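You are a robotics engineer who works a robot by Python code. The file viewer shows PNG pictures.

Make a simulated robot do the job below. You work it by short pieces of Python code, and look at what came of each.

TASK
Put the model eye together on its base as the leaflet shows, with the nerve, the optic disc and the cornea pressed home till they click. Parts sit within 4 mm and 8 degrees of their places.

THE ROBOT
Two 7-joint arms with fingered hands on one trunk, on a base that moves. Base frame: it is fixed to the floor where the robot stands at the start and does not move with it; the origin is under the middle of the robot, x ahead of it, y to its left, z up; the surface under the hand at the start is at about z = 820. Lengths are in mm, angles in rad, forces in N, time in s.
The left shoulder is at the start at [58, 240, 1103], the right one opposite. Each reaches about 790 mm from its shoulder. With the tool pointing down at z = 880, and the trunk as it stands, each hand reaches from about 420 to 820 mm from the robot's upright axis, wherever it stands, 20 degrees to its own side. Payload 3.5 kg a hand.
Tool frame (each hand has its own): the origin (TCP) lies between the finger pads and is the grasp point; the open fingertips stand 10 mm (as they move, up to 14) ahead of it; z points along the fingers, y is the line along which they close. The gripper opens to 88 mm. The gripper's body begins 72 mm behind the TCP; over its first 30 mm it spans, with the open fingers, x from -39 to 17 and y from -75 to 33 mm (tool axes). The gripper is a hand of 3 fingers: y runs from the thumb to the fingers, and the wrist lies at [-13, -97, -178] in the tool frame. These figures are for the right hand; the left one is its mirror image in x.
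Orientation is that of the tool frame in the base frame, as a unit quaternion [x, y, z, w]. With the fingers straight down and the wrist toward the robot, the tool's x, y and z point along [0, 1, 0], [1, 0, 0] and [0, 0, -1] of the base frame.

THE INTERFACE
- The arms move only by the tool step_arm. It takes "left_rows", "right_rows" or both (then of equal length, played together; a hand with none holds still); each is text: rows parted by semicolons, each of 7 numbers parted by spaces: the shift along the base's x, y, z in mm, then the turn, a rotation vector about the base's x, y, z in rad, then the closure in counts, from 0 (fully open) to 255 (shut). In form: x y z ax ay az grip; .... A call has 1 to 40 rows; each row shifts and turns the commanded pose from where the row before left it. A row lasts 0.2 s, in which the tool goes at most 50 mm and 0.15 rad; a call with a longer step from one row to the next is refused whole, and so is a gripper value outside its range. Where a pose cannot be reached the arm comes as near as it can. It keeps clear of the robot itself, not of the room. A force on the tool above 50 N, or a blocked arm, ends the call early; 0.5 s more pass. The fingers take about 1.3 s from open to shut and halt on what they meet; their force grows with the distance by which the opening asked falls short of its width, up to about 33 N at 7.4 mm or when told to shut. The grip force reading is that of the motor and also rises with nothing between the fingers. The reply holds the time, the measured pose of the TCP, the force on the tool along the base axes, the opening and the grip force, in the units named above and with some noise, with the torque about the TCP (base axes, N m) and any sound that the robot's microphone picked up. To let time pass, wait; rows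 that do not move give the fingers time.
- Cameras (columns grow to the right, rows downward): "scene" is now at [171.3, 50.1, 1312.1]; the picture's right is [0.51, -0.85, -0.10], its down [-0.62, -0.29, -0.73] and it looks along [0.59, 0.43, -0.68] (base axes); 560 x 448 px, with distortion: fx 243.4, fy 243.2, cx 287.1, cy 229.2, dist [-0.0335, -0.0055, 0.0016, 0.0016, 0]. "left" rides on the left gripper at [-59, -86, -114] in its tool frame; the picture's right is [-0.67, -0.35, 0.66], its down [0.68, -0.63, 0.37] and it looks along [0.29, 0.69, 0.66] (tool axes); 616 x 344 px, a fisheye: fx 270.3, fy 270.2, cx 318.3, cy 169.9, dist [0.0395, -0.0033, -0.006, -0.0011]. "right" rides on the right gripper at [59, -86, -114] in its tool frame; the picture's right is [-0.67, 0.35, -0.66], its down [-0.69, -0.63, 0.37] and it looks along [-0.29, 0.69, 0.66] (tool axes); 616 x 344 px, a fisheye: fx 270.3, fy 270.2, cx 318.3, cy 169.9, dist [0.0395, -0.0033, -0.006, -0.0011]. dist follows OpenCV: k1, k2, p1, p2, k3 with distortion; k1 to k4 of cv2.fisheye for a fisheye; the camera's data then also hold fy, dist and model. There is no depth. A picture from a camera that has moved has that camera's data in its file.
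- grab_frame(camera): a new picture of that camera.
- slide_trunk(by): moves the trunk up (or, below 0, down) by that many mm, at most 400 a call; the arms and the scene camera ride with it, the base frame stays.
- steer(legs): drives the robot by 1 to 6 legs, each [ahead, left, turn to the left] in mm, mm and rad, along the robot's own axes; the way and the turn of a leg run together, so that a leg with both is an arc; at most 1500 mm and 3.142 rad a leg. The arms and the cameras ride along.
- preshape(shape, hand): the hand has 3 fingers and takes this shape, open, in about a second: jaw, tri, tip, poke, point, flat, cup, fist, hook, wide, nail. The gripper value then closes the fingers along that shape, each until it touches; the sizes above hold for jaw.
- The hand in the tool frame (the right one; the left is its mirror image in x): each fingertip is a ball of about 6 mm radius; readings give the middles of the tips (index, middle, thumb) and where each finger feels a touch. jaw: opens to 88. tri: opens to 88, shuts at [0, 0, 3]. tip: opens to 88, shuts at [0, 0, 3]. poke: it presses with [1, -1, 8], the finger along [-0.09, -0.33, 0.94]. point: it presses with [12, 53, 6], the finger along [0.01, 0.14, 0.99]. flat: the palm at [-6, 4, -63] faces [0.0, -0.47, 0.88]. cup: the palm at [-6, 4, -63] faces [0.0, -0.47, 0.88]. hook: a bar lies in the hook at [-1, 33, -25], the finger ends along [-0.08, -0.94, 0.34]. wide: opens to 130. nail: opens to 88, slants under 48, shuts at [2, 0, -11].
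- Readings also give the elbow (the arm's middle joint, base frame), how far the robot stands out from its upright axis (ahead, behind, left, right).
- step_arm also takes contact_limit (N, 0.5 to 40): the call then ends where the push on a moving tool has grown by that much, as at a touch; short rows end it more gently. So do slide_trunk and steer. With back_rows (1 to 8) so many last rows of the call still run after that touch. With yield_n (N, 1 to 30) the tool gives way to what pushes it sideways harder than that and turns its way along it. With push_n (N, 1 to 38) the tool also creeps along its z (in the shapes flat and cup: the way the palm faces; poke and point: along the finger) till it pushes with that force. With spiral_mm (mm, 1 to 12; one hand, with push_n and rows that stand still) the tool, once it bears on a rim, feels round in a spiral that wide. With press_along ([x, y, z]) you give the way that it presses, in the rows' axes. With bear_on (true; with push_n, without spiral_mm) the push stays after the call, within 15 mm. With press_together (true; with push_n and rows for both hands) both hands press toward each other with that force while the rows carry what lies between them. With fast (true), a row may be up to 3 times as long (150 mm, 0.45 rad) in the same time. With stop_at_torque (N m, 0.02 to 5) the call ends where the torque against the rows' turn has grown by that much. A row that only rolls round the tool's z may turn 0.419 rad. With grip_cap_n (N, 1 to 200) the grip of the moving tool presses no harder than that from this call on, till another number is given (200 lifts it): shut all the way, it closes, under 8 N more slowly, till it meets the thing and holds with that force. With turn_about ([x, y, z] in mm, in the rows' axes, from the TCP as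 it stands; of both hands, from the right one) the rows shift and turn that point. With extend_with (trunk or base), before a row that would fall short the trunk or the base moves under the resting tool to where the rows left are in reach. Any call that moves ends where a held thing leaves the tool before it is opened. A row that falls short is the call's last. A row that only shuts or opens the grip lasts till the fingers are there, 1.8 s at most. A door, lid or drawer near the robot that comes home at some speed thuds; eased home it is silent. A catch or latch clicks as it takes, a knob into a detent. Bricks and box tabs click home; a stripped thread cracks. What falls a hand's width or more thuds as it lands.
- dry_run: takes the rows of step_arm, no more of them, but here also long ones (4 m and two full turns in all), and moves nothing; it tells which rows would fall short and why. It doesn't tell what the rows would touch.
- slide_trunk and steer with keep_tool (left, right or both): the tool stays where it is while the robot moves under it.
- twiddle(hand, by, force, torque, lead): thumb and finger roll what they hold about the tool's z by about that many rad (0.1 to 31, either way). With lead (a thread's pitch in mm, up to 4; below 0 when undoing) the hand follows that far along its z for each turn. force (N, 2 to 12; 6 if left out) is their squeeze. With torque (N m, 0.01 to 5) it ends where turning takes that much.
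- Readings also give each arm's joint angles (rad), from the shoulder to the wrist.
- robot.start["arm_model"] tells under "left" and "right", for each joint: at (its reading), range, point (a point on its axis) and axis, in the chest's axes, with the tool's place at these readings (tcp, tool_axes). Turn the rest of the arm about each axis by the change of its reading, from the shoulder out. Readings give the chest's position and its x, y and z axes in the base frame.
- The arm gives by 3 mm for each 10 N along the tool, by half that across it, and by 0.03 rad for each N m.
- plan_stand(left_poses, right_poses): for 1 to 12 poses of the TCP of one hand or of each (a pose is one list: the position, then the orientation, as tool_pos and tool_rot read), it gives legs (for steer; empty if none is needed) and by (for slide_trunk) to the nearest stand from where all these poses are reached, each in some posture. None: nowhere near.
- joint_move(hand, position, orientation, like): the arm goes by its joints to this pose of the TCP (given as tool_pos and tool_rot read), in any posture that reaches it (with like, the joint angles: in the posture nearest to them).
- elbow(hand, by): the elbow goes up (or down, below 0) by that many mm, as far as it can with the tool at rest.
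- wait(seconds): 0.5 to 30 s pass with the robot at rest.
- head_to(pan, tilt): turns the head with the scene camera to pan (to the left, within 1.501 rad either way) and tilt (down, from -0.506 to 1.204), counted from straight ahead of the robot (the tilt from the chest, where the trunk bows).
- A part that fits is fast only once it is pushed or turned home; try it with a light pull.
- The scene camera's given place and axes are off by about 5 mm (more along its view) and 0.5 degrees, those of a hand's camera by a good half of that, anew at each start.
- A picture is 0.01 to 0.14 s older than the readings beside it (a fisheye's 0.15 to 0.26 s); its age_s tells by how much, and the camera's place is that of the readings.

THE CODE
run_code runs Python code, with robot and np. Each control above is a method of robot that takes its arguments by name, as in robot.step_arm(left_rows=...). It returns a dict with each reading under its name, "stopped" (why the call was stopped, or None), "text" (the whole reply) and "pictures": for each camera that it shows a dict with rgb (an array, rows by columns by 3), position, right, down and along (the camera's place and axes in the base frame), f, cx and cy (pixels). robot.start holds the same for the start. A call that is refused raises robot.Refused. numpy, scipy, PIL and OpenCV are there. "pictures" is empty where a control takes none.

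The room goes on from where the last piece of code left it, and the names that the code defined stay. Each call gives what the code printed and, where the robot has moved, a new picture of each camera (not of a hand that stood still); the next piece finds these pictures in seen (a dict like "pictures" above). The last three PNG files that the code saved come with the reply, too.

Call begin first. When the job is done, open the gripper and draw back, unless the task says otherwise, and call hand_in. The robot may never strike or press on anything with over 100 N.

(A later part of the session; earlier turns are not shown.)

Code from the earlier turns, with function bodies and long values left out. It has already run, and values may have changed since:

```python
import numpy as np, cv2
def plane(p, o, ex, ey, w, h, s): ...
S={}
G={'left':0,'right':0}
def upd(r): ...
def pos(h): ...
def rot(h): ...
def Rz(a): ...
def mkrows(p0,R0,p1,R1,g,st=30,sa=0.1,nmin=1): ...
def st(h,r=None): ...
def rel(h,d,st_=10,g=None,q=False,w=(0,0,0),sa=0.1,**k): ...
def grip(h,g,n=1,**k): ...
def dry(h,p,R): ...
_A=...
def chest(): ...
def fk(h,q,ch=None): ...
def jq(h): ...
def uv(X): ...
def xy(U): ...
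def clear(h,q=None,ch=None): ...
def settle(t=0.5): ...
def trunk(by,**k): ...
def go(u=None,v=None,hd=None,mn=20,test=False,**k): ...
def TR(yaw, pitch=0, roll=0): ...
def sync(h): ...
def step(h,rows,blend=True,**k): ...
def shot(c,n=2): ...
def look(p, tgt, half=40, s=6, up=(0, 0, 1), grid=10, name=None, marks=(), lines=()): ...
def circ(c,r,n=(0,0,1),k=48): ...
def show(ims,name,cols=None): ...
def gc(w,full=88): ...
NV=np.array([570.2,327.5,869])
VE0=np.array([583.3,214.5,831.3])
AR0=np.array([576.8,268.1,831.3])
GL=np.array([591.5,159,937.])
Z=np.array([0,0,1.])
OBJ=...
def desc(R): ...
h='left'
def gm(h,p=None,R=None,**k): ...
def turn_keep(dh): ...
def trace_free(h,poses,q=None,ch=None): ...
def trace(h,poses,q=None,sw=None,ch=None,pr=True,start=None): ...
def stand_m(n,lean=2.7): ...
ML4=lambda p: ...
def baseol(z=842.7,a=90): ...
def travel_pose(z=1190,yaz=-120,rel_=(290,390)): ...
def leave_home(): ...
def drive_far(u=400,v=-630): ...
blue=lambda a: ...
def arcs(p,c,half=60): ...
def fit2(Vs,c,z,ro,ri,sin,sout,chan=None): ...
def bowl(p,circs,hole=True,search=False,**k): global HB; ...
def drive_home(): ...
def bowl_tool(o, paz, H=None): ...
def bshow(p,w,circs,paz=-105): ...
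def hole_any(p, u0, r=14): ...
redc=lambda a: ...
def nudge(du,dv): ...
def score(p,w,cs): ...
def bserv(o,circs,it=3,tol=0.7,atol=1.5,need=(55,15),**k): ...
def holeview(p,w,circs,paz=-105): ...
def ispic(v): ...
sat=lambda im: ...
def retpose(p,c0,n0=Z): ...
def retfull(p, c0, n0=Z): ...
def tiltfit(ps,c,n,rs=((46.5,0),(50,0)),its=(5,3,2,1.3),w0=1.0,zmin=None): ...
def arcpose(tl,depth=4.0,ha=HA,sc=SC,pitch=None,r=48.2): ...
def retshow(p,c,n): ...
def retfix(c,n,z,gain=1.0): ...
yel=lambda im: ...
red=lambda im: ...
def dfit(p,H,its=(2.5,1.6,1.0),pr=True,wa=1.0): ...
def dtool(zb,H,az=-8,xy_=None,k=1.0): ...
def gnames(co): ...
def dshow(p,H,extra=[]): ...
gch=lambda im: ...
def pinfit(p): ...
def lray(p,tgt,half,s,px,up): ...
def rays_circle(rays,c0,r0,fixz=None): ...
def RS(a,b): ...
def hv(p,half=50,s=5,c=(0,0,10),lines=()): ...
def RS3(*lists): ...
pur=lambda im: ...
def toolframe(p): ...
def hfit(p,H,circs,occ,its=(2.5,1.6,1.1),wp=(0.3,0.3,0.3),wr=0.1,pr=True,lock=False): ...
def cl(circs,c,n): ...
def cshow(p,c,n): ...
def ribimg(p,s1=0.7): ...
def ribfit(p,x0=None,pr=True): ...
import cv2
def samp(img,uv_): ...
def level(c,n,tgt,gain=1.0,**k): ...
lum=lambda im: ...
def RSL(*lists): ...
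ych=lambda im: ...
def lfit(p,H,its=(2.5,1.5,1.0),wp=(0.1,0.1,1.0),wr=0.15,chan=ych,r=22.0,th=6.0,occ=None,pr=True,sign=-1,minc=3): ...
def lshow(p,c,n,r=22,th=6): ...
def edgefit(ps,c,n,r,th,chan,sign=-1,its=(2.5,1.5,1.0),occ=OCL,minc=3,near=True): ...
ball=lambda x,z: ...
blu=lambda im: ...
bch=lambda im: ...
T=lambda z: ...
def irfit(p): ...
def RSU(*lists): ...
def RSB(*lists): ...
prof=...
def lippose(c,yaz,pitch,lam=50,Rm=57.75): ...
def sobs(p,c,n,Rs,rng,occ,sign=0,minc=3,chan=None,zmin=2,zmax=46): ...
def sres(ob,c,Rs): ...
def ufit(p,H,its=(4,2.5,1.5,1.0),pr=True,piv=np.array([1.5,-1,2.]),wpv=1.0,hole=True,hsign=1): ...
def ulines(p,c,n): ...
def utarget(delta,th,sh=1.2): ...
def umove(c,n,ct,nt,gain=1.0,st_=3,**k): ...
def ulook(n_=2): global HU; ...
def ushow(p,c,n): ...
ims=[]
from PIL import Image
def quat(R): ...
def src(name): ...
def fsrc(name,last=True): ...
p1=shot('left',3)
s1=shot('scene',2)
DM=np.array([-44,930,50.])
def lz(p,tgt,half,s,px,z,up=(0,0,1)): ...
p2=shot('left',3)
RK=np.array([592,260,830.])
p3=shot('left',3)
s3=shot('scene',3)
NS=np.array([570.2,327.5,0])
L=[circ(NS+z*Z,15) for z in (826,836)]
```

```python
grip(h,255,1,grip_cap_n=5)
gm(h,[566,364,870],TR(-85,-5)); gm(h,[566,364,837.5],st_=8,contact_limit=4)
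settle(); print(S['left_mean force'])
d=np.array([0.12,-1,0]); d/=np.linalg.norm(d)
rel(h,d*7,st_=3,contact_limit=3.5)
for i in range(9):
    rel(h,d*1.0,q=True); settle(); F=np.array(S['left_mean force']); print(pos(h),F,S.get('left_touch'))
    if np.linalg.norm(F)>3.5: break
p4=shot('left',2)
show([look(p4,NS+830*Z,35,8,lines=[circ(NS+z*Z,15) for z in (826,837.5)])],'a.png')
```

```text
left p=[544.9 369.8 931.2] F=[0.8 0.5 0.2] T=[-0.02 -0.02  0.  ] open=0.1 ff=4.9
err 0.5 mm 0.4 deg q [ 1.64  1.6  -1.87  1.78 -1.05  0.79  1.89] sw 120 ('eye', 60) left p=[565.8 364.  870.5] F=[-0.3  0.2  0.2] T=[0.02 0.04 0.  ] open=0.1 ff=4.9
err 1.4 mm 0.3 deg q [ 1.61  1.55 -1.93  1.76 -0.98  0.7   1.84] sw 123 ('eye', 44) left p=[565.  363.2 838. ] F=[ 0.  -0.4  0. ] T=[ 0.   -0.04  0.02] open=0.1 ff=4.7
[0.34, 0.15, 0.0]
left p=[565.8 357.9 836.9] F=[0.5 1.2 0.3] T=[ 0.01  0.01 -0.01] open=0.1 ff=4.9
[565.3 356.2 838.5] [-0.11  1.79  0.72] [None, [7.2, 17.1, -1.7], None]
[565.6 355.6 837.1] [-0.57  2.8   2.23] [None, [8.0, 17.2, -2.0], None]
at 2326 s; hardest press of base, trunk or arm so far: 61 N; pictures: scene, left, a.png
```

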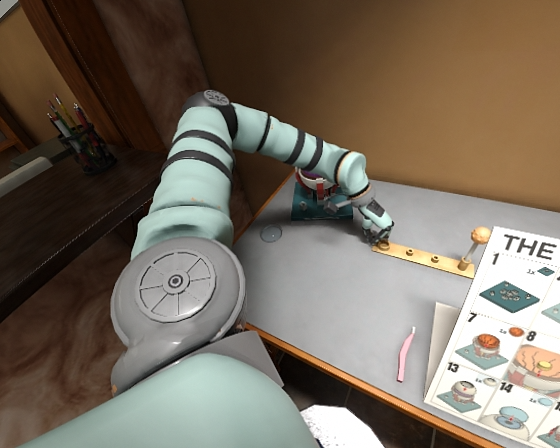

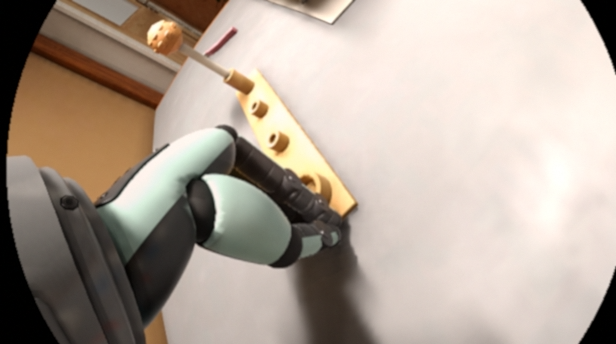

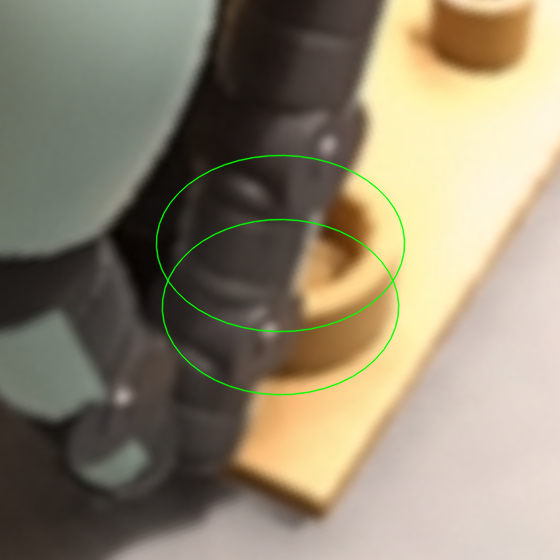

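```python
rel(h,-d*4+[0,0,25]); grip(h,gc(50),1)
gm(h,[569,328,865],TR(-85,-5)); gm(h,[569,328,836.5],st_=8,contact_limit=4)
grip(h,255,1,grip_cap_n=10); settle(); print(S['left_mean force'],S['left_touch'])
for i in range(7):
    rel(h,[0,0,1.0],q=True); settle(); F=np.array(S['left_mean force']); print(pos(h),F,S['left_opening'],S.get('left_touch'))
    if F[2]<-3.5: break
p4=shot('left',2)
show([look(p4,NS+830*Z,45,6,lines=[circ(NS+z*Z,15) for z in (826,837.5)])],'a.png')
```

```text
left p=[566.3 358.7 863.7] F=[ 0.9 -0.7  0.7] T=[-0.03  0.01  0.04] open=0.1 ff=5.0
left p=[566.3 358.9 863.4] F=[ 0.4 -0.2  0.3] T=[ 0.01  0.   -0.02] open=47.4 ff=0.0
err 1.2 mm 0.1 deg q [ 1.69  1.51 -1.92  1.78 -1.04  0.72  1.98] sw 121 ('eye', 78) left p=[567.9 328.1 864.5] F=[-0.2 -0.6 -0.3] T=[-0.01  0.    0.  ] open=47.5 ff=0.1
left p=[568.6 326.3 839.1] F=[0.6 0.3 0.9] T=[ 0.01 -0.03 -0.02] open=47.8 ff=0.0 STOP:stopped in row 5 (left hand): the force on the tool changed by as much as was asked; the commanded pose now lies on the row's line, as far along as the tool got
[]
Traceback (most recent call last):
  File "code381", line 2, in <module>
    gm(h,[569,328,865],TR(-85,-5)); gm(h,[569,328,836.5],st_=8,contact_limit=4)
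                                    ~~^^^^^^^^^^^^^^^^^^^^^^^^^^^^^^^^^^^^^^^^^
  File "code201", line 3, in gm
    try: return _gm0(h,p,R,**k)
                ~~~~^^^^^^^^^^^
Exception: stopped
at 2331 s; hardest press of base, trunk or arm so far: 61 N; pictures: scene, left
```

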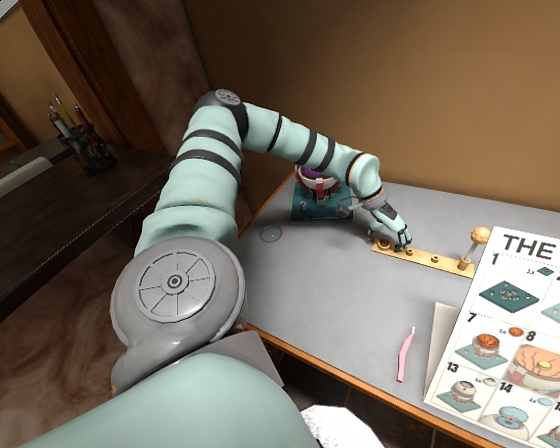

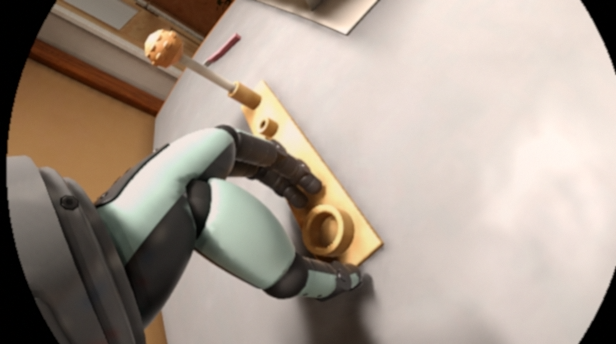

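```python
sync(h); rel(h,[0,0,0.8],q=True)
grip(h,255,1,grip_cap_n=10); settle(); print(S['left_mean force'],S['left_touch'])
for i in range(7):
    rel(h,[0,0,1.0],q=True); settle(); F=np.array(S['left_mean force']); print(pos(h),F,S['left_opening'],S.get('left_touch'))
    if F[2]<-3.5: break
p4=shot('left',2)
show([look(p4,NS+830*Z,45,6,lines=[circ(NS+z*Z,15) for z in (826,837.5)])],'a.png')
```

```text
left p=[568.5 327.4 839.5] F=[-0.3  0.   1.1] T=[-0.02  0.02 -0.02] open=22.3 ff=8.7
[-0.95, -0.02, -0.45] [[-2.8, 11.4, 2.9], [8.1, 11.7, 4.3], [1.2, -15.2, 3.0]]
[568.  325.8 841.2] [-1.46 -0.37 -1.34] 20.4 [[-2.4, 11.1, 4.1], [7.8, 12.0, 4.3], [0.9, -15.8, 4.3]]
[568.6 326.  843.4] [ 0.33 -2.05  3.88] 16.8 [[-4.2, 11.5, 5.2], [7.8, 10.7, 5.3], [0.6, -14.4, 7.9]]
[568.6 325.4 844. ] [-1.28 -1.73  3.64] 16.9 [[-3.5, 12.0, 5.0], [8.0, 11.6, 5.1], [1.1, -14.1, 7.7]]
[568.7 325.7 844.4] [-0.1  -2.67  1.36] 17.6 [[-3.3, 11.2, 5.8], [6.7, 12.2, 6.8], [0.2, -14.2, 9.1]]
left p=[567.6 324.3 847.6] F=[ 0.1 -4.5  0.2] T=[-0.02  0.02 -0.03] open=15.5 ff=9.9 STOP:stopped in row 1 (left hand): the held thing left the tool; the commanded pose is now the measured one
[567.6 324.3 847.6] [ 0.1  -5.01  0.  ] 15.5 [[-1.2, 11.2, 7.9], [6.5, 10.9, 9.6], None]
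[568.  324.2 848. ] [-0.92 -3.83 -1.03] 15.4 [[-1.0, 11.9, 7.4], [5.4, 11.2, 8.5], None]
[568.8 325.4 849.5] [-0.05 -0.25  0.56] 1.7 [[-7.8, 8.6, 10.4], None, None]
at 2342 s; hardest press of base, trunk or arm so far: 61 N; pictures: scene, left, a.png
```

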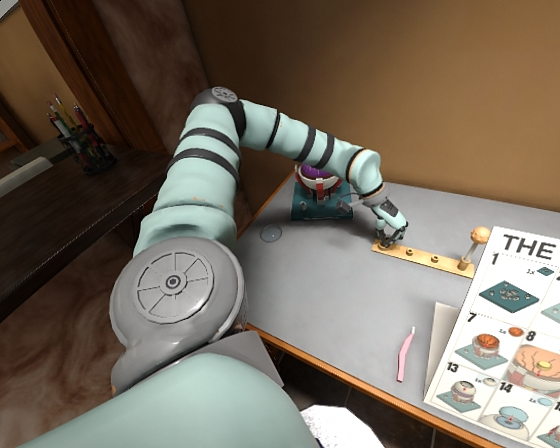

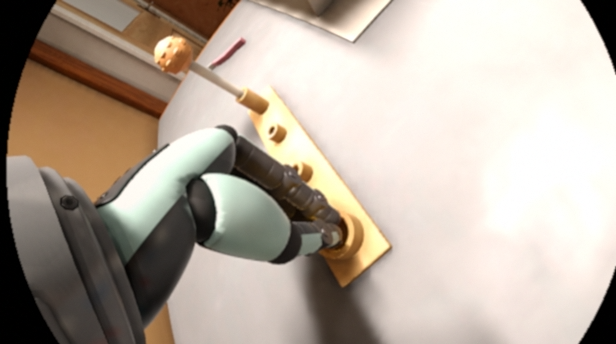

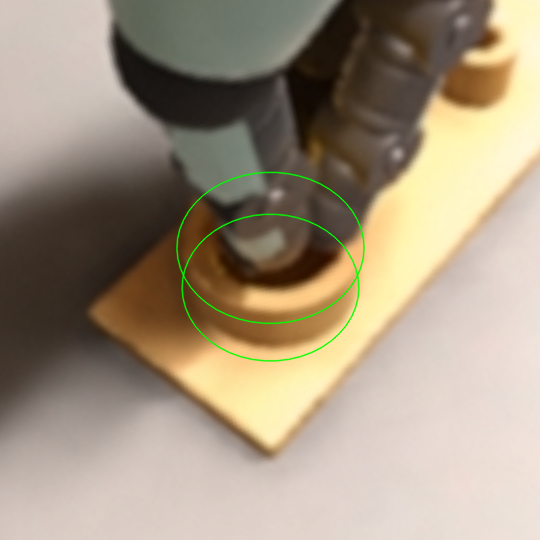

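```python
sync(h); grip(h,gc(30),1,grip_cap_n=200); rel(h,[0,0,30])
gm(h,[540,360,960],TR(-90,-25)); gm(h,[520,420,1150],TR(-90,-30))
go(u=-110)
sync(h); print(clear(h),clear('right'))
trunk(-100); sync(h); print(pos(h),jq(h),clear(h),clear('right'))
```

```text
left p=[568.2 326.6 848.4] F=[-0.1  0.4  0. ] T=[0.01 0.   0.01] open=31.2 ff=0.0
left p=[567.4 325.2 875.9] F=[ 0.  -0.6 -0.4] T=[ 0.02 -0.02  0.  ] open=31.7 ff=0.0
err 1.2 mm 0.4 deg q [ 2.06  1.57 -2.    1.91 -1.5   1.27  2.15] sw 114 ('eye', 154) left p=[539.5 360.2 958.9] F=[1.4 0.  0.5] T=[-0.04  0.    0.01] open=31.7 ff=0.0
err 0.8 mm 0.2 deg q [ 2.49  1.68 -1.96  1.73 -1.72  2.07  1.73] sw 98 ('ledge', 184) left p=[ 519.7  419.9 1149.3] F=[-0.2 -0.7  0.4] T=[-0.01  0.02  0.02] open=31.7 ff=0.1
way [-110.    205.16  -30.37] {'col': 22}
at [-113.55  204.97  -30.14]
{'ledge': 186, 'lwall': 320, 'bwall': 406, 'door': 789, 'leaf': 237, 'easel': 347, 'table': 336, 'gland': 384, 'eye': 349, 'm270': 411, 'm0': 457, 'm90': 415, 'm180': 365} {'ledge': 599, 'lwall': 832, 'bwall': 1009, 'door': 1000, 'leaf': 518, 'easel': 562, 'table': 498, 'gland': 739, 'eye': 930, 'm270': 978, 'm0': 1047, 'm90': 992, 'm180': 919}
trunk None [-80.9, 158.8, 1014.8] [0.2948, -0.113, 0.9489] [-103.0, 351.0]
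[ 371.5  396.9 1052.1] [ 1.81  1.82 -0.88  1.85 -1.99  2.46  1.63] {'ledge': 78, 'lwall': 319, 'bwall': 408, 'door': 791, 'leaf': 188, 'easel': 298, 'table': 194, 'gland': 320, 'eye': 288, 'm270': 350, 'm0': 403, 'm90': 355, 'm180': 295} {'ledge': 636, 'lwall': 843, 'bwall': 968, 'door': 954, 'leaf': 431, 'easel': 517, 'table': 408, 'gland': 686, 'eye': 897, 'm270': 939, 'm0': 1011, 'm90': 958, 'm180': 882}
at 2355 s; hardest press of base, trunk or arm so far: 61 N; pictures: scene, right, left
```

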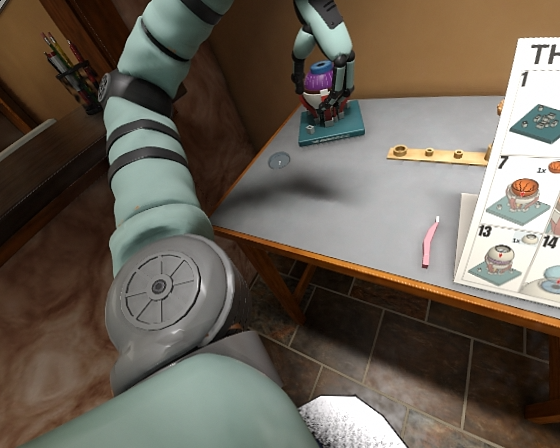

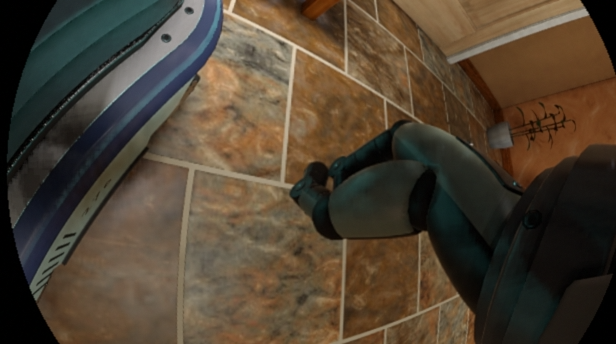

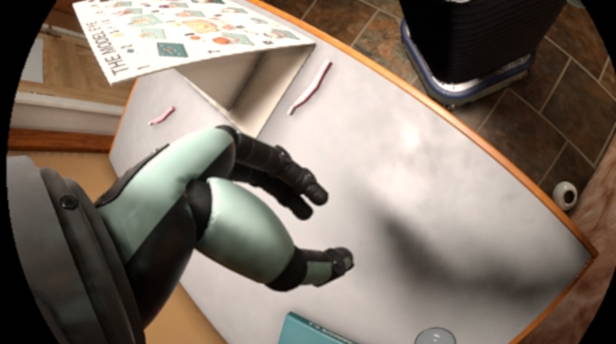

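```python
print(S['left_elbow'],uv(S['left_elbow']))
go(u=-170,v=130); sync(h)
trunk(-50); sync(h); print(pos(h),jq(h),min(clear(h).items(),key=lambda x:x[1]))
trunk(-60); sync(h); print(pos(h),jq(h),min(clear(h).items(),key=lambda x:x[1]))
print(S['chest axes'],S['stands out'],S['robot x, y, heading'])
print(pos('right'),jq('right'),desc(rot('right')),fk('right',jq('right'))[0])
CHL=chest(); x_,y_,H_=S['robot x, y, heading']; R0=Rz(np.degrees(H_)); CHrel=(R0.T@(CHL[0]-[x_,y_,0]),R0.T@CHL[1]); print(CHrel)
```

```text
[223.3, 588.0, 1119.0] [ 312.49  545.85 1119.  ]
way [-170.    130.    -30.14] {'lledge': 78}
at [-168.87  129.9   -29.97]
trunk None [-98.4, 67.1, 954.4] [0.3802, -0.1459, 0.9133] [-55.0, 400.0]
[ 327.3  314.9 1001. ] [ 1.57  1.87 -0.44  1.87 -2.06  2.64  1.54] ('leaf', 121)
trunk None [-69.2, 55.8, 883.8] [0.4799, -0.1845, 0.8577] [0.0, 455.0]
[328.1 315.4 947. ] [ 1.34  2.18 -0.19  1.87 -1.7   2.4   1.59] ('table', 107)
[[0.8001, -0.3091, -0.5142], [0.36, 0.933, -0.0007], [0.4799, -0.1845, 0.8577]] [466.0, 261.0, 574.0, 344.0] [-187.0, 102.1, -0.366]
[-250.  -210.5  207. ] [-0.44  0.09 -0.01  1.3   0.11  0.16 -0.1 ] y az -28 z az -175 el -79 [-252.03 -210.51  207.96]
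(array([126.57,  -1.07, 883.8 ]), array([[ 0.86,  0.  ,  0.51],
       [-0.  ,  1.  , -0.  ],
       [-0.51, -0.  ,  0.86]]))
at 2359 s; hardest press of base, trunk or arm so far: 61 N; pictures: scene, right, left
```

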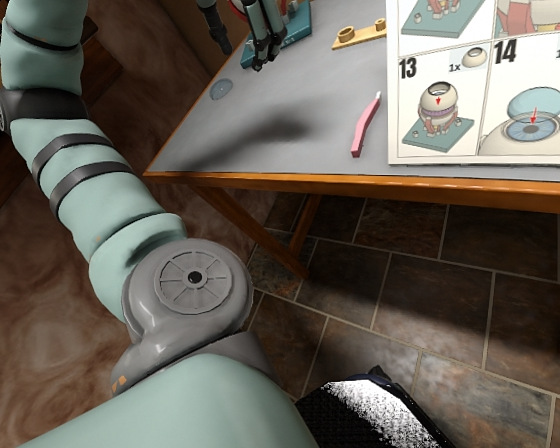

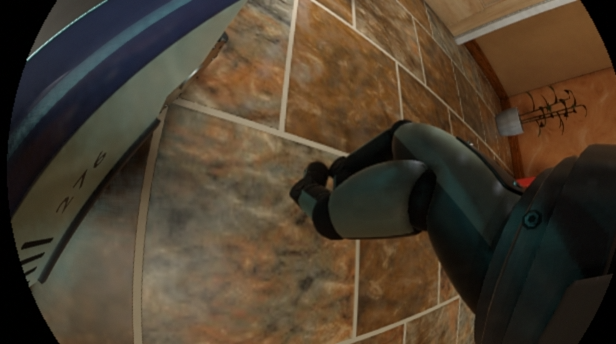

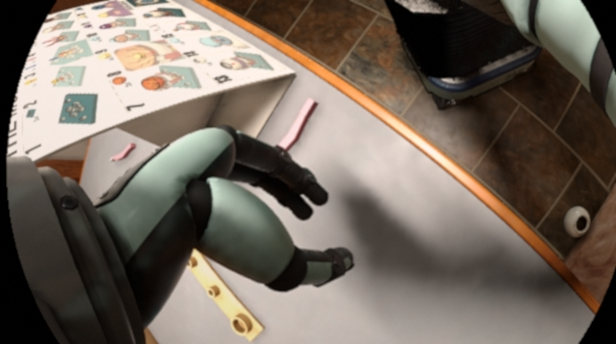

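```python
from scipy.optimize import minimize
CHR=(CHrel[0],CHrel[1])
def lowest(hh,ptool,ymin=0,mg=0.0):
    rg=_A[hh][5]; best=None; sg=1 if hh=='left' else -1
    rs=np.random.RandomState(0)
    for k in range(8):
        q0=np.array([-0.3,0.1,0,0.5,0,0,0])+rs.randn(7)*0.3; q0=np.clip(q0,rg[:,0]+mg,rg[:,1]-mg)
        def f(q):
            p_,R_,_=fk(hh,q,CHR); X_=p_+R_@ptool; return X_[2]+0.05*max(0,ymin-sg*X_[1])**2
        r=minimize(f,q0,bounds=[(a+mg,b-mg) for a,b in rg],method='L-BFGS-B')
        if best is None or r.fun<best.fun: best=r
    p_,R_,pts=fk(hh,best.x,CHR); return (p_+R_@ptool).round(1),best.x.round(2),desc(R_),pts[5].round(),pts[3].round(),pts[1].round()
for nm,pt in (('tcp',[0,0,0]),('open tip',[0,50,3]),('ball',[0,0,100])):
    for ym in (0,300,350): print(nm,ym,lowest('left',np.array(pt,float),ym))
print(fsrc('dry'))
```

```text
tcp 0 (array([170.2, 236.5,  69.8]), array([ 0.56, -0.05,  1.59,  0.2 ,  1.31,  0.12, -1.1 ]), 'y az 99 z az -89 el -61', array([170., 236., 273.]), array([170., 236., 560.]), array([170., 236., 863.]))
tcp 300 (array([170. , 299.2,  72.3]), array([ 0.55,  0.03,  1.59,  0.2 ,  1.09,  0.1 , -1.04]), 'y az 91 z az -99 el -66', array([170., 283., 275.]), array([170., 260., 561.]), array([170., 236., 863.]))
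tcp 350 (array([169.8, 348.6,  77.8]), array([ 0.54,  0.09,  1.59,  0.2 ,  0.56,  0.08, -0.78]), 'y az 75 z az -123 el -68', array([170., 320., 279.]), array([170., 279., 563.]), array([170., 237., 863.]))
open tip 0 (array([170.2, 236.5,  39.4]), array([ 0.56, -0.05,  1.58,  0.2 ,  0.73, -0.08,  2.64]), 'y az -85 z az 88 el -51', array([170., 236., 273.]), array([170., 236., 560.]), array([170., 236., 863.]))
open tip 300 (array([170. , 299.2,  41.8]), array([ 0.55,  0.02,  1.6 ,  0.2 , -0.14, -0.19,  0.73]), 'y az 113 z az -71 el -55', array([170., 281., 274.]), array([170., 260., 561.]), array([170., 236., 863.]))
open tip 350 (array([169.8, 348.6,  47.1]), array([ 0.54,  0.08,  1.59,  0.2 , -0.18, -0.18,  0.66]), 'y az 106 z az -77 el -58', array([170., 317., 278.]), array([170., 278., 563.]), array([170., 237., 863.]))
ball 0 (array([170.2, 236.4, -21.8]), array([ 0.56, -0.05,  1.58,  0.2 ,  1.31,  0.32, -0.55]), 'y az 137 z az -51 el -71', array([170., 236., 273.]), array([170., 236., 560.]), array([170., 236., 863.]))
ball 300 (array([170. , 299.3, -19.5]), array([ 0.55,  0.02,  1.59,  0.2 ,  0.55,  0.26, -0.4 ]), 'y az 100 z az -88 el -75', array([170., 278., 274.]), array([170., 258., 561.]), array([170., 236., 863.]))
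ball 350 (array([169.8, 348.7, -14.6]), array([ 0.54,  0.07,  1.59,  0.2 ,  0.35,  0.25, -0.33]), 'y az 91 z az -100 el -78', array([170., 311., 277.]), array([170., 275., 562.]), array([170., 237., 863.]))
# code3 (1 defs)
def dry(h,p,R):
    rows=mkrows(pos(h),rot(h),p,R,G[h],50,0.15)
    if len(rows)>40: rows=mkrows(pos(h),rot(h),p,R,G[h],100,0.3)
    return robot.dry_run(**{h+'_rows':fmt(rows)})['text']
at 2359 s; hardest press of base, trunk or arm so far: 61 N; pictures: none, as the robot has not moved
```

```python
def rb(P):
    x_,y_,H_=S['robot x, y, heading']; return Rz(np.degrees(H_))@np.array(P,float)+[x_,y_,0]
def hdg(): return np.degrees(S['robot x, y, heading'][2])
for yaw,pit in ((0,-28),(-90,-25),(90,-35),(180,-28)):
  for X0,Y0 in ((170,-300),(170,-360),(280,-300)):
    out=[]
    for z in (130,110,95,85,78,72):
        t=dry('right',rb([X0,Y0,z]),TR(hdg()+yaw,pit)); out.append((z,'ok' if t.startswith('every') else t[:150].replace('\n',' ')))
        if not t.startswith('every'): break
    print(yaw,X0,Y0,out[-2:])
```

```text
0 170 -300 [(78, 'ok'), (72, 'right hand would fall short: row 4 (row 4: the arm is stretched; short by 4.0 mm and 0.0 rad; no clear posture reaches the last pose from here; with e')]
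0 170 -360 [(85, 'ok'), (78, 'right hand would fall short: row 4 (row 4: the arm is stretched; short by 7.0 mm and 0.017 rad; no clear posture reaches the last pose from here; with')]
0 280 -300 [(85, 'ok'), (78, 'right hand would fall short: row 6 (row 6: the arm is stretched; short by 10.0 mm and 0.017 rad; no clear posture reaches the last pose from here; wit')]
-90 170 -300 [(78, 'ok'), (72, 'ok')]
-90 170 -360 [(78, 'ok'), (72, 'right hand would fall short: row 11 (row 11: the arm is stretched; short by 10.0 mm and 0.07 rad; no clear posture reaches the last pose from here; wi')]
-90 280 -300 [(78, 'ok'), (72, 'right hand would fall short: row 11 (row 11: the arm is stretched; short by 12.0 mm and 0.052 rad; no clear posture reaches the last pose from here; w')]
90 170 -300 [(78, 'ok'), (72, 'ok')]
90 170 -360 [(78, 'ok'), (72, 'right hand would fall short: row 12 (row 12: the arm is stretched; short by 8.0 mm and 0.07 rad; no clear posture reaches the last pose from here; wit')]
90 280 -300 [(85, 'ok'), (78, 'right hand would fall short: row 12 (row 12: the arm is stretched; short by 11.0 mm and 0.07 rad; no clear posture reaches the last pose from here; wi')]
180 170 -300 [(130, "right hand would fall short: row 20, 21 (row 20: the arm would meet the robot's body; short by 4.0 mm and 0.087 rad; another posture of the arm reache")]
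180 170 -360 [(130, "right hand would fall short: row 18, 19, 20, 21 (row 18: the arm would meet the robot's body; short by 2.0 mm and 0.052 rad; another posture of the ar")]
180 280 -300 [(78, 'ok'), (72, 'right hand would fall short: row 21 (row 21: joint 5 at its end (1 is at the shoulder); short by 10.0 mm and 0.122 rad; no clear posture reaches the l')]
at 2359 s; hardest press of base, trunk or arm so far: 61 N; pictures: scene
```

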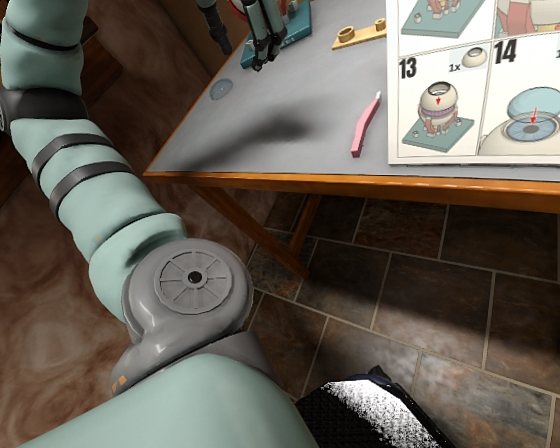

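```python
hr='right'; sync(hr)
print(dry(hr,rb([120,-360,230]),TR(hdg(),-20)))
rows=mkrows(pos(hr),rot(hr),rb([120,-360,230]),TR(hdg(),-20),0,25,0.08); step(hr,rows); st(hr)
WRT=np.array([-13,-97,-178.]); FP={}
for shp in ('wide','flat','cup','hook','point','jaw'):
    upd(robot.preshape(shape=shp,hand=hr)); FP[shp]=[]
    for g in (0,50,100,150,200,255):
        step(hr,[[0]*6+[g]]); T=np.array(S['right_fingertips']); FP[shp].append((g,T))
        print(shp,g,T.round(0).tolist(),np.linalg.norm(T-WRT,axis=1).round(0),S['right_opening'])
    step(hr,[[0]*6+[0]])
```

```text
every row is in reach
right fingertips at the last pose, as now bent (base frame): [[-191.0, -278.0, 274.0], [-197.0, -289.0, 275.0], [-180.0, -269.0, 238.0]]
right p=[-202.5 -278.6  226.1] F=[-0.3 -0.5 -0.1] T=[ 0.02 -0.03  0.01] open=0.0 ff=0.0
wide 0 [[5.0, 70.0, -13.0], [-9.0, 71.0, -11.0], [-0.0, -72.0, -14.0]] [236. 237. 167.] 129.7
wide 50 [[5.0, 58.0, -2.0], [-9.0, 58.0, -1.0], [0.0, -58.0, -2.0]] [235. 235. 180.] 106.1
wide 100 [[5.0, 46.0, 3.0], [-9.0, 46.0, 3.0], [0.0, -46.0, 3.0]] [232. 231. 189.] 79.5
wide 150 [[4.0, 33.0, 4.0], [-9.0, 32.0, 3.0], [-0.0, -32.0, 2.0]] [225. 223. 191.] 54.0
wide 200 [[6.0, 17.0, 3.0], [-8.0, 18.0, 3.0], [0.0, -16.0, 2.0]] [215. 214. 198.] 25.6
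wide 255 [[5.0, 4.0, 4.0], [-9.0, 2.0, 2.0], [0.0, -5.0, 3.0]] [209. 206. 204.] 0.1
flat 0 [[9.0, 81.0, -20.0], [-10.0, 90.0, -16.0], [34.0, 46.0, -39.0]] [239. 247. 205.] 80.4
flat 50 [[9.0, 81.0, -20.0], [-10.0, 90.0, -16.0], [34.0, 46.0, -39.0]] [239. 247. 205.] 80.4
flat 100 [[9.0, 81.0, -20.0], [-10.0, 90.0, -16.0], [34.0, 46.0, -39.0]] [239. 247. 205.] 80.4
flat 150 [[9.0, 81.0, -20.0], [-10.0, 90.0, -16.0], [34.0, 46.0, -39.0]] [239. 247. 205.] 80.4
flat 200 [[9.0, 81.0, -20.0], [-10.0, 90.0, -16.0], [34.0, 46.0, -39.0]] [239. 247. 205.] 80.4
flat 255 [[9.0, 81.0, -20.0], [-10.0, 90.0, -16.0], [34.0, 46.0, -39.0]] [239. 247. 205.] 80.4
cup 0 [[15.0, 81.0, -22.0], [-8.0, 89.0, -16.0], [44.0, 35.0, -29.0]] [239. 247. 207.] 59.9
cup 50 [[16.0, 76.0, -16.0], [-8.0, 86.0, -14.0], [46.0, 34.0, -29.0]] [239. 246. 207.] 55.4
cup 100 [[15.0, 74.0, -15.0], [-9.0, 82.0, -9.0], [46.0, 34.0, -29.0]] [238. 246. 207.] 36.0
cup 150 [[14.0, 69.0, -8.0], [-8.0, 76.0, -5.0], [46.0, 34.0, -29.0]] [239. 245. 207.] 23.9
cup 200 [[14.0, 58.0, -4.0], [-8.0, 64.0, 2.0], [46.0, 34.0, -29.0]] [235. 242. 207.] 12.3
cup 255 [[10.0, 32.0, 2.0], [-7.0, 37.0, 8.0], [46.0, 34.0, -29.0]] [223. 229. 207.] 0.1
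hook 0 [[7.0, 28.0, -14.0], [-9.0, 31.0, -8.0], [41.0, 41.0, -35.0]] [208. 213. 206.] 39.9
hook 50 [[6.0, 17.0, -21.0], [-8.0, 18.0, -16.0], [39.0, 42.0, -35.0]] [195. 199. 207.] 28.3
hook 100 [[6.0, 12.0, -24.0], [-8.0, 12.0, -20.0], [41.0, 42.0, -34.0]] [189. 192. 207.] 23.9
hook 150 [[6.0, 7.0, -32.0], [-8.0, 8.0, -28.0], [40.0, 41.0, -34.0]] [180. 183. 206.] 15.5
hook 200 [[6.0, 4.0, -38.0], [-8.0, 4.0, -36.0], [40.0, 41.0, -36.0]] [173. 175. 206.] 7.9
hook 255 [[6.0, 3.0, -50.0], [-8.0, 3.0, -48.0], [34.0, 44.0, -37.0]] [164. 164. 205.] 0.0
point 0 [[12.0, 51.0, 1.0], [-8.0, -7.0, -48.0], [15.0, 26.0, -23.0]] [234. 159. 200.] 0.1
point 50 [[12.0, 51.0, 1.0], [-8.0, -7.0, -48.0], [15.0, 26.0, -23.0]] [234. 159. 200.] 0.1
point 100 [[12.0, 51.0, 1.0], [-8.0, -7.0, -48.0], [15.0, 26.0, -23.0]] [234. 159. 200.] 0.1
point 150 [[12.0, 51.0, 1.0], [-8.0, -7.0, -48.0], [15.0, 26.0, -23.0]] [234. 159. 200.] 0.1
point 200 [[12.0, 51.0, 1.0], [-8.0, -7.0, -48.0], [15.0, 26.0, -23.0]] [234. 159. 200.] 0.1
point 255 [[12.0, 51.0, 1.0], [-8.0, -7.0, -48.0], [15.0, 26.0, -23.0]] [234. 159. 200.] 0.1
jaw 0 [[5.0, 48.0, 2.0], [-9.0, 50.0, 3.0], [0.0, -50.0, 2.0]] [232. 234. 186.] 81.9
jaw 50 [[6.0, 41.0, 3.0], [-9.0, 42.0, 3.0], [0.0, -42.0, 1.0]] [228. 228. 188.] 68.8
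jaw 100 [[5.0, 32.0, 3.0], [-8.0, 33.0, 3.0], [1.0, -31.0, 2.0]] [223. 223. 192.] 51.4
jaw 150 [[4.0, 23.0, 3.0], [-9.0, 24.0, 3.0], [0.0, -24.0, 3.0]] [218. 217. 196.] 34.2
jaw 200 [[5.0, 14.0, 2.0], [-9.0, 15.0, 2.0], [-0.0, -14.0, 2.0]] [213. 212. 199.] 16.9
jaw 255 [[6.0, 2.0, 4.0], [-10.0, 1.0, 2.0], [-2.0, 2.0, 1.0]] [208. 205. 205.] 0.1
at 2465 s; hardest press of base, trunk or arm so far: 61 N; pictures: scene, right
```

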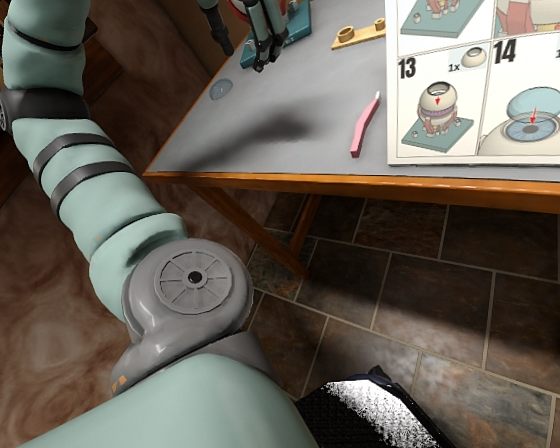

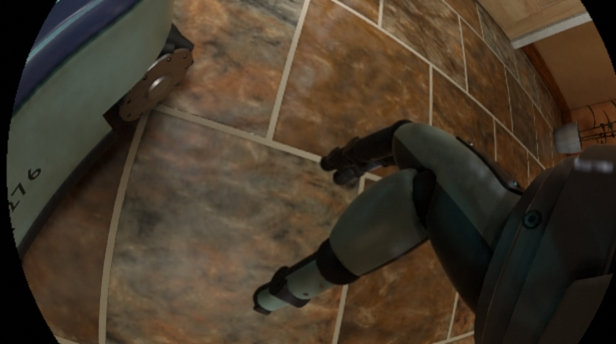

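```python
upd(robot.preshape(shape='fist',hand=hr)); G[hr]=0
sync(h); upd(robot.head_to(pan=1.25,tilt=-0.1)); s=shot('scene',1); print(s['position'])
gm(h,[250,270,985],TR(-40,-35))
ims=[]
def prof(s):
    T0,Rt=pos(h),rot(h)
    im=plane(s,T0+Rt@np.array([2,-90,-110.]),Rt[:,1],Rt[:,2],200,140,2.8).copy()
    for t in S['left_fingertips']: cv2.circle(im,(int((t[1]+90)*2.8),int((t[2]+110)*2.8)),15,(0,255,0),1)
    return im
for shp,gs in (('wide',(0,60,100,160,230)),('cup',(200,255)),('hook',(0,100))):
    upd(robot.preshape(shape=shp,hand=h)); G[h]=0
    for g in gs:
        step(h,[[0]*6+[g]]); s=shot('scene',2); im=prof(s); cv2.putText(im,'%s %d'%(shp,g),(5,20),0,0.7,(255,255,0),2); ims.append(im)
Image.fromarray(np.vstack([np.hstack(ims[i:i+3]) for i in (0,3,6)])).save('a.png')
```

```text
[ 144.3   65.4 1110.4]
Traceback (most recent call last):
  File "code388", line 3, in <module>
    gm(h,[250,270,985],TR(-40,-35))
    ~~^^^^^^^^^^^^^^^^^^^^^^^^^^^^^
  File "code201", line 16, in gm
    setsw(h,best[1]); return _gm0(h,p_,R_,**k)
                             ~~~~^^^^^^^^^^^^^
Exception: plan: (0.18, 6) ('leaf', 106) e=0.002 q=[ 1.13  2.2   0.24  1.93 -1.8   2.68  2.47]
at 2469 s; hardest press of base, trunk or arm so far: 61 N; pictures: scene, right
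```

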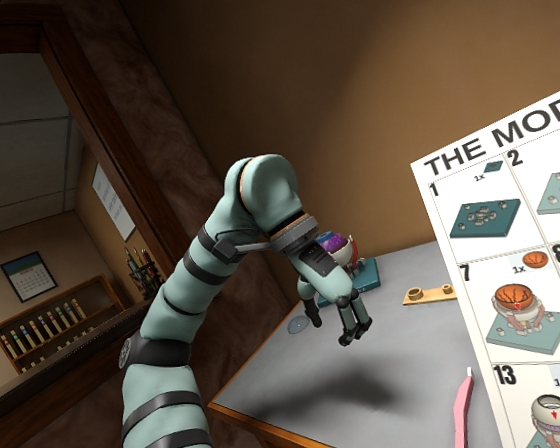

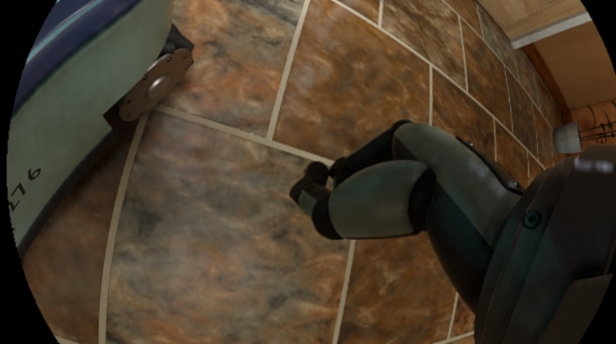

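```python
for P_,R_ in (([340,310,1010],TR(-50,-35,10)),([350,320,1000],TR(-55,-35,0)),([350,330,970],TR(-55,-30,0))):
    try: gm(h,P_,R_); break
    except Exception as e: print(e)
ims=[]
def prof(s):
    T0,Rt=pos(h),rot(h)
    im=plane(s,T0+Rt@np.array([2,-90,-110.]),Rt[:,1],Rt[:,2],200,140,2.8).copy()
    for t in S['left_fingertips']: cv2.circle(im,(int((t[1]+90)*2.8),int((t[2]+110)*2.8)),15,(0,255,0),1)
    return im
for shp,gs in (('wide',(0,60,100,160,230)),('cup',(200,255)),('hook',(0,100))):
    upd(robot.preshape(shape=shp,hand=h)); G[h]=0
    for g in gs:
        step(h,[[0]*6+[g]]); s=shot('scene',2); im=prof(s); cv2.putText(im,'%s %d'%(shp,g),(5,20),0,0.7,(255,255,0),2); ims.append(im)
Image.fromarray(np.vstack([np.hstack(ims[i:i+3]) for i in (0,3,6)])).save('a.png')
v=pos(h)-s['position']; print(rot(h).T@v)
```

```text
plan: (-0.08, 6) ('leaf', 102) e=0.001 q=[ 0.7   2.21  0.55  1.62 -2.36  2.94  1.67]
plan: (-0.04, 6) ('table', 104) e=0.001 q=[ 0.7   2.19  0.45  1.53 -2.24  2.9   1.66]
err 1.7 mm 0.3 deg q [ 1.17  2.23 -0.09  1.69 -1.79  2.42  2.01] sw 94 ('table', 111) left p=[350.3 330.1 968.3] F=[0.7 0.6 0.1] T=[0.02 0.01 0.04] open=31.7 ff=0.0
[320.15 -14.24 173.19]
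at 2492 s; hardest press of base, trunk or arm so far: 61 N; pictures: scene, left, a.png
```

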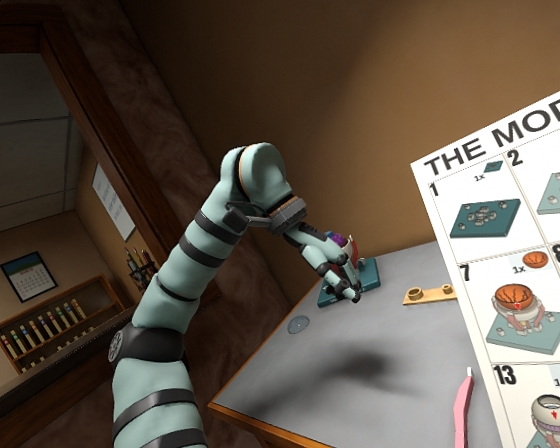

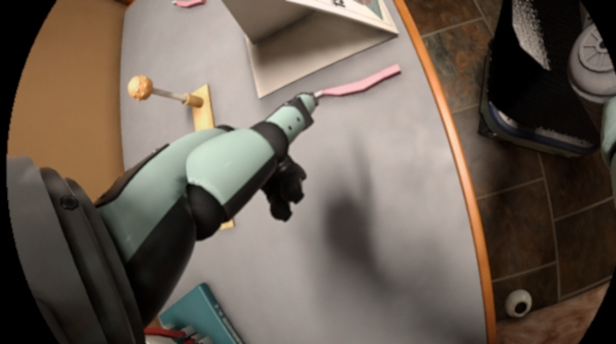

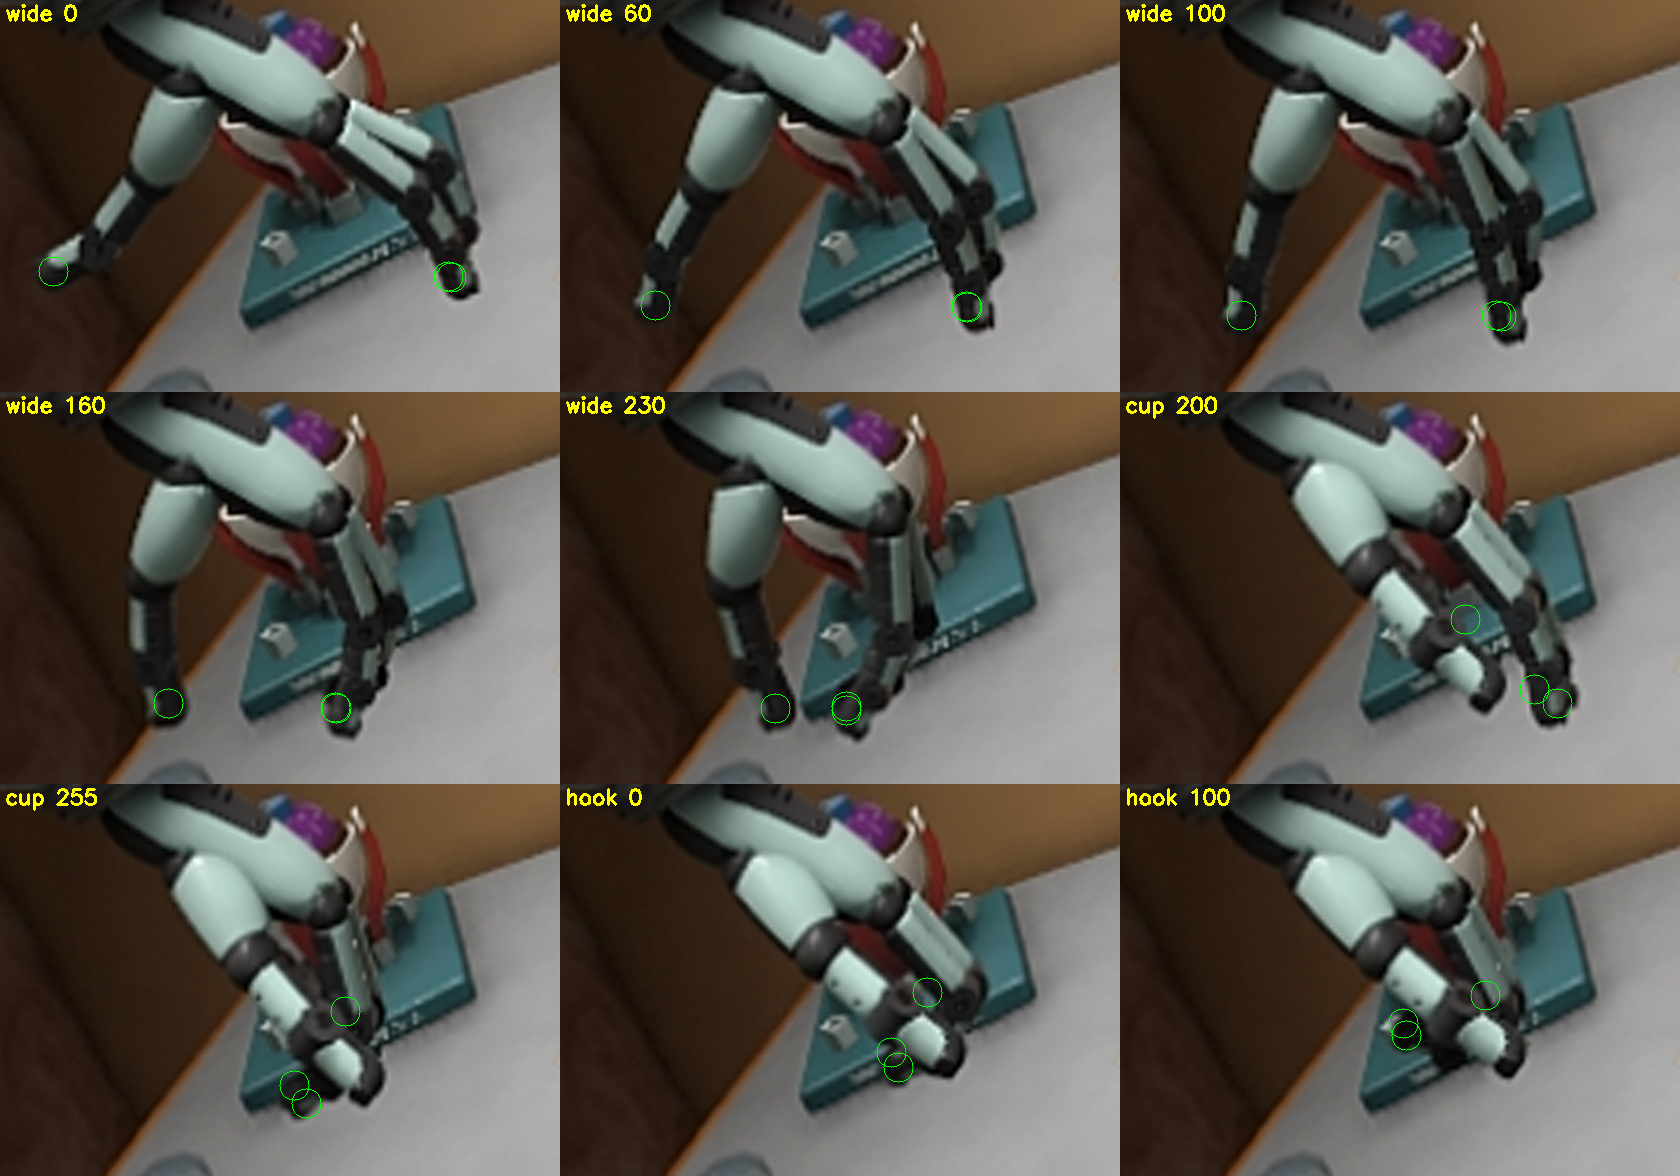

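```python
upd(robot.preshape(shape='jaw',hand=h)); G[h]=0; step(h,[[0]*6+[200]])
sync(hr); RHOME=(pos(hr).copy(),rot(hr).copy(),jq(hr).copy())
def mv(hh,p_,R_,st_=25,sa=0.08,**k):
    sync(hh); t=dry(hh,np.array(p_,float),R_)
    if not t.startswith('every'): raise Exception(t[:300])
    r=step(hh,mkrows(pos(hh),rot(hh),np.array(p_,float),R_,G[hh],st_,sa),**k); st(hh,r); print(jq(hh)); return r
mv(hr,rb([0,-450,400]),TR(hdg()-70,-10))
mv(hr,rb([-100,-480,480]),TR(hdg()-150,15))
pr_=shot('right',2); Image.fromarray(pr_['rgb']).resize((1232,688),Image.BICUBIC).save('a.png')
im=plane(pr_,xy([400,1200,0]),xy([0,-1,0]),xy([-1,0,0]),2400,2200,0.4); Image.fromarray(im).save('b.png')
```

```text
right p=[-348.1 -316.4  401.4] F=[0.6 0.8 0.3] T=[0.   0.03 0.02] open=0.4 ff=0.1
[-0.89 -0.02  0.41  1.97  0.65 -0.49  0.69]
right p=[-454.2 -310.6  478.5] F=[-0.5 -0.6 -0.6] T=[ 0.01 -0.03 -0.03] open=0.4 ff=0.0
[-0.87 -0.03  0.47  2.16  0.43 -1.7   2.68]
at 2504 s; hardest press of base, trunk or arm so far: 61 N; pictures: scene, right, left, a.png, b.png
```

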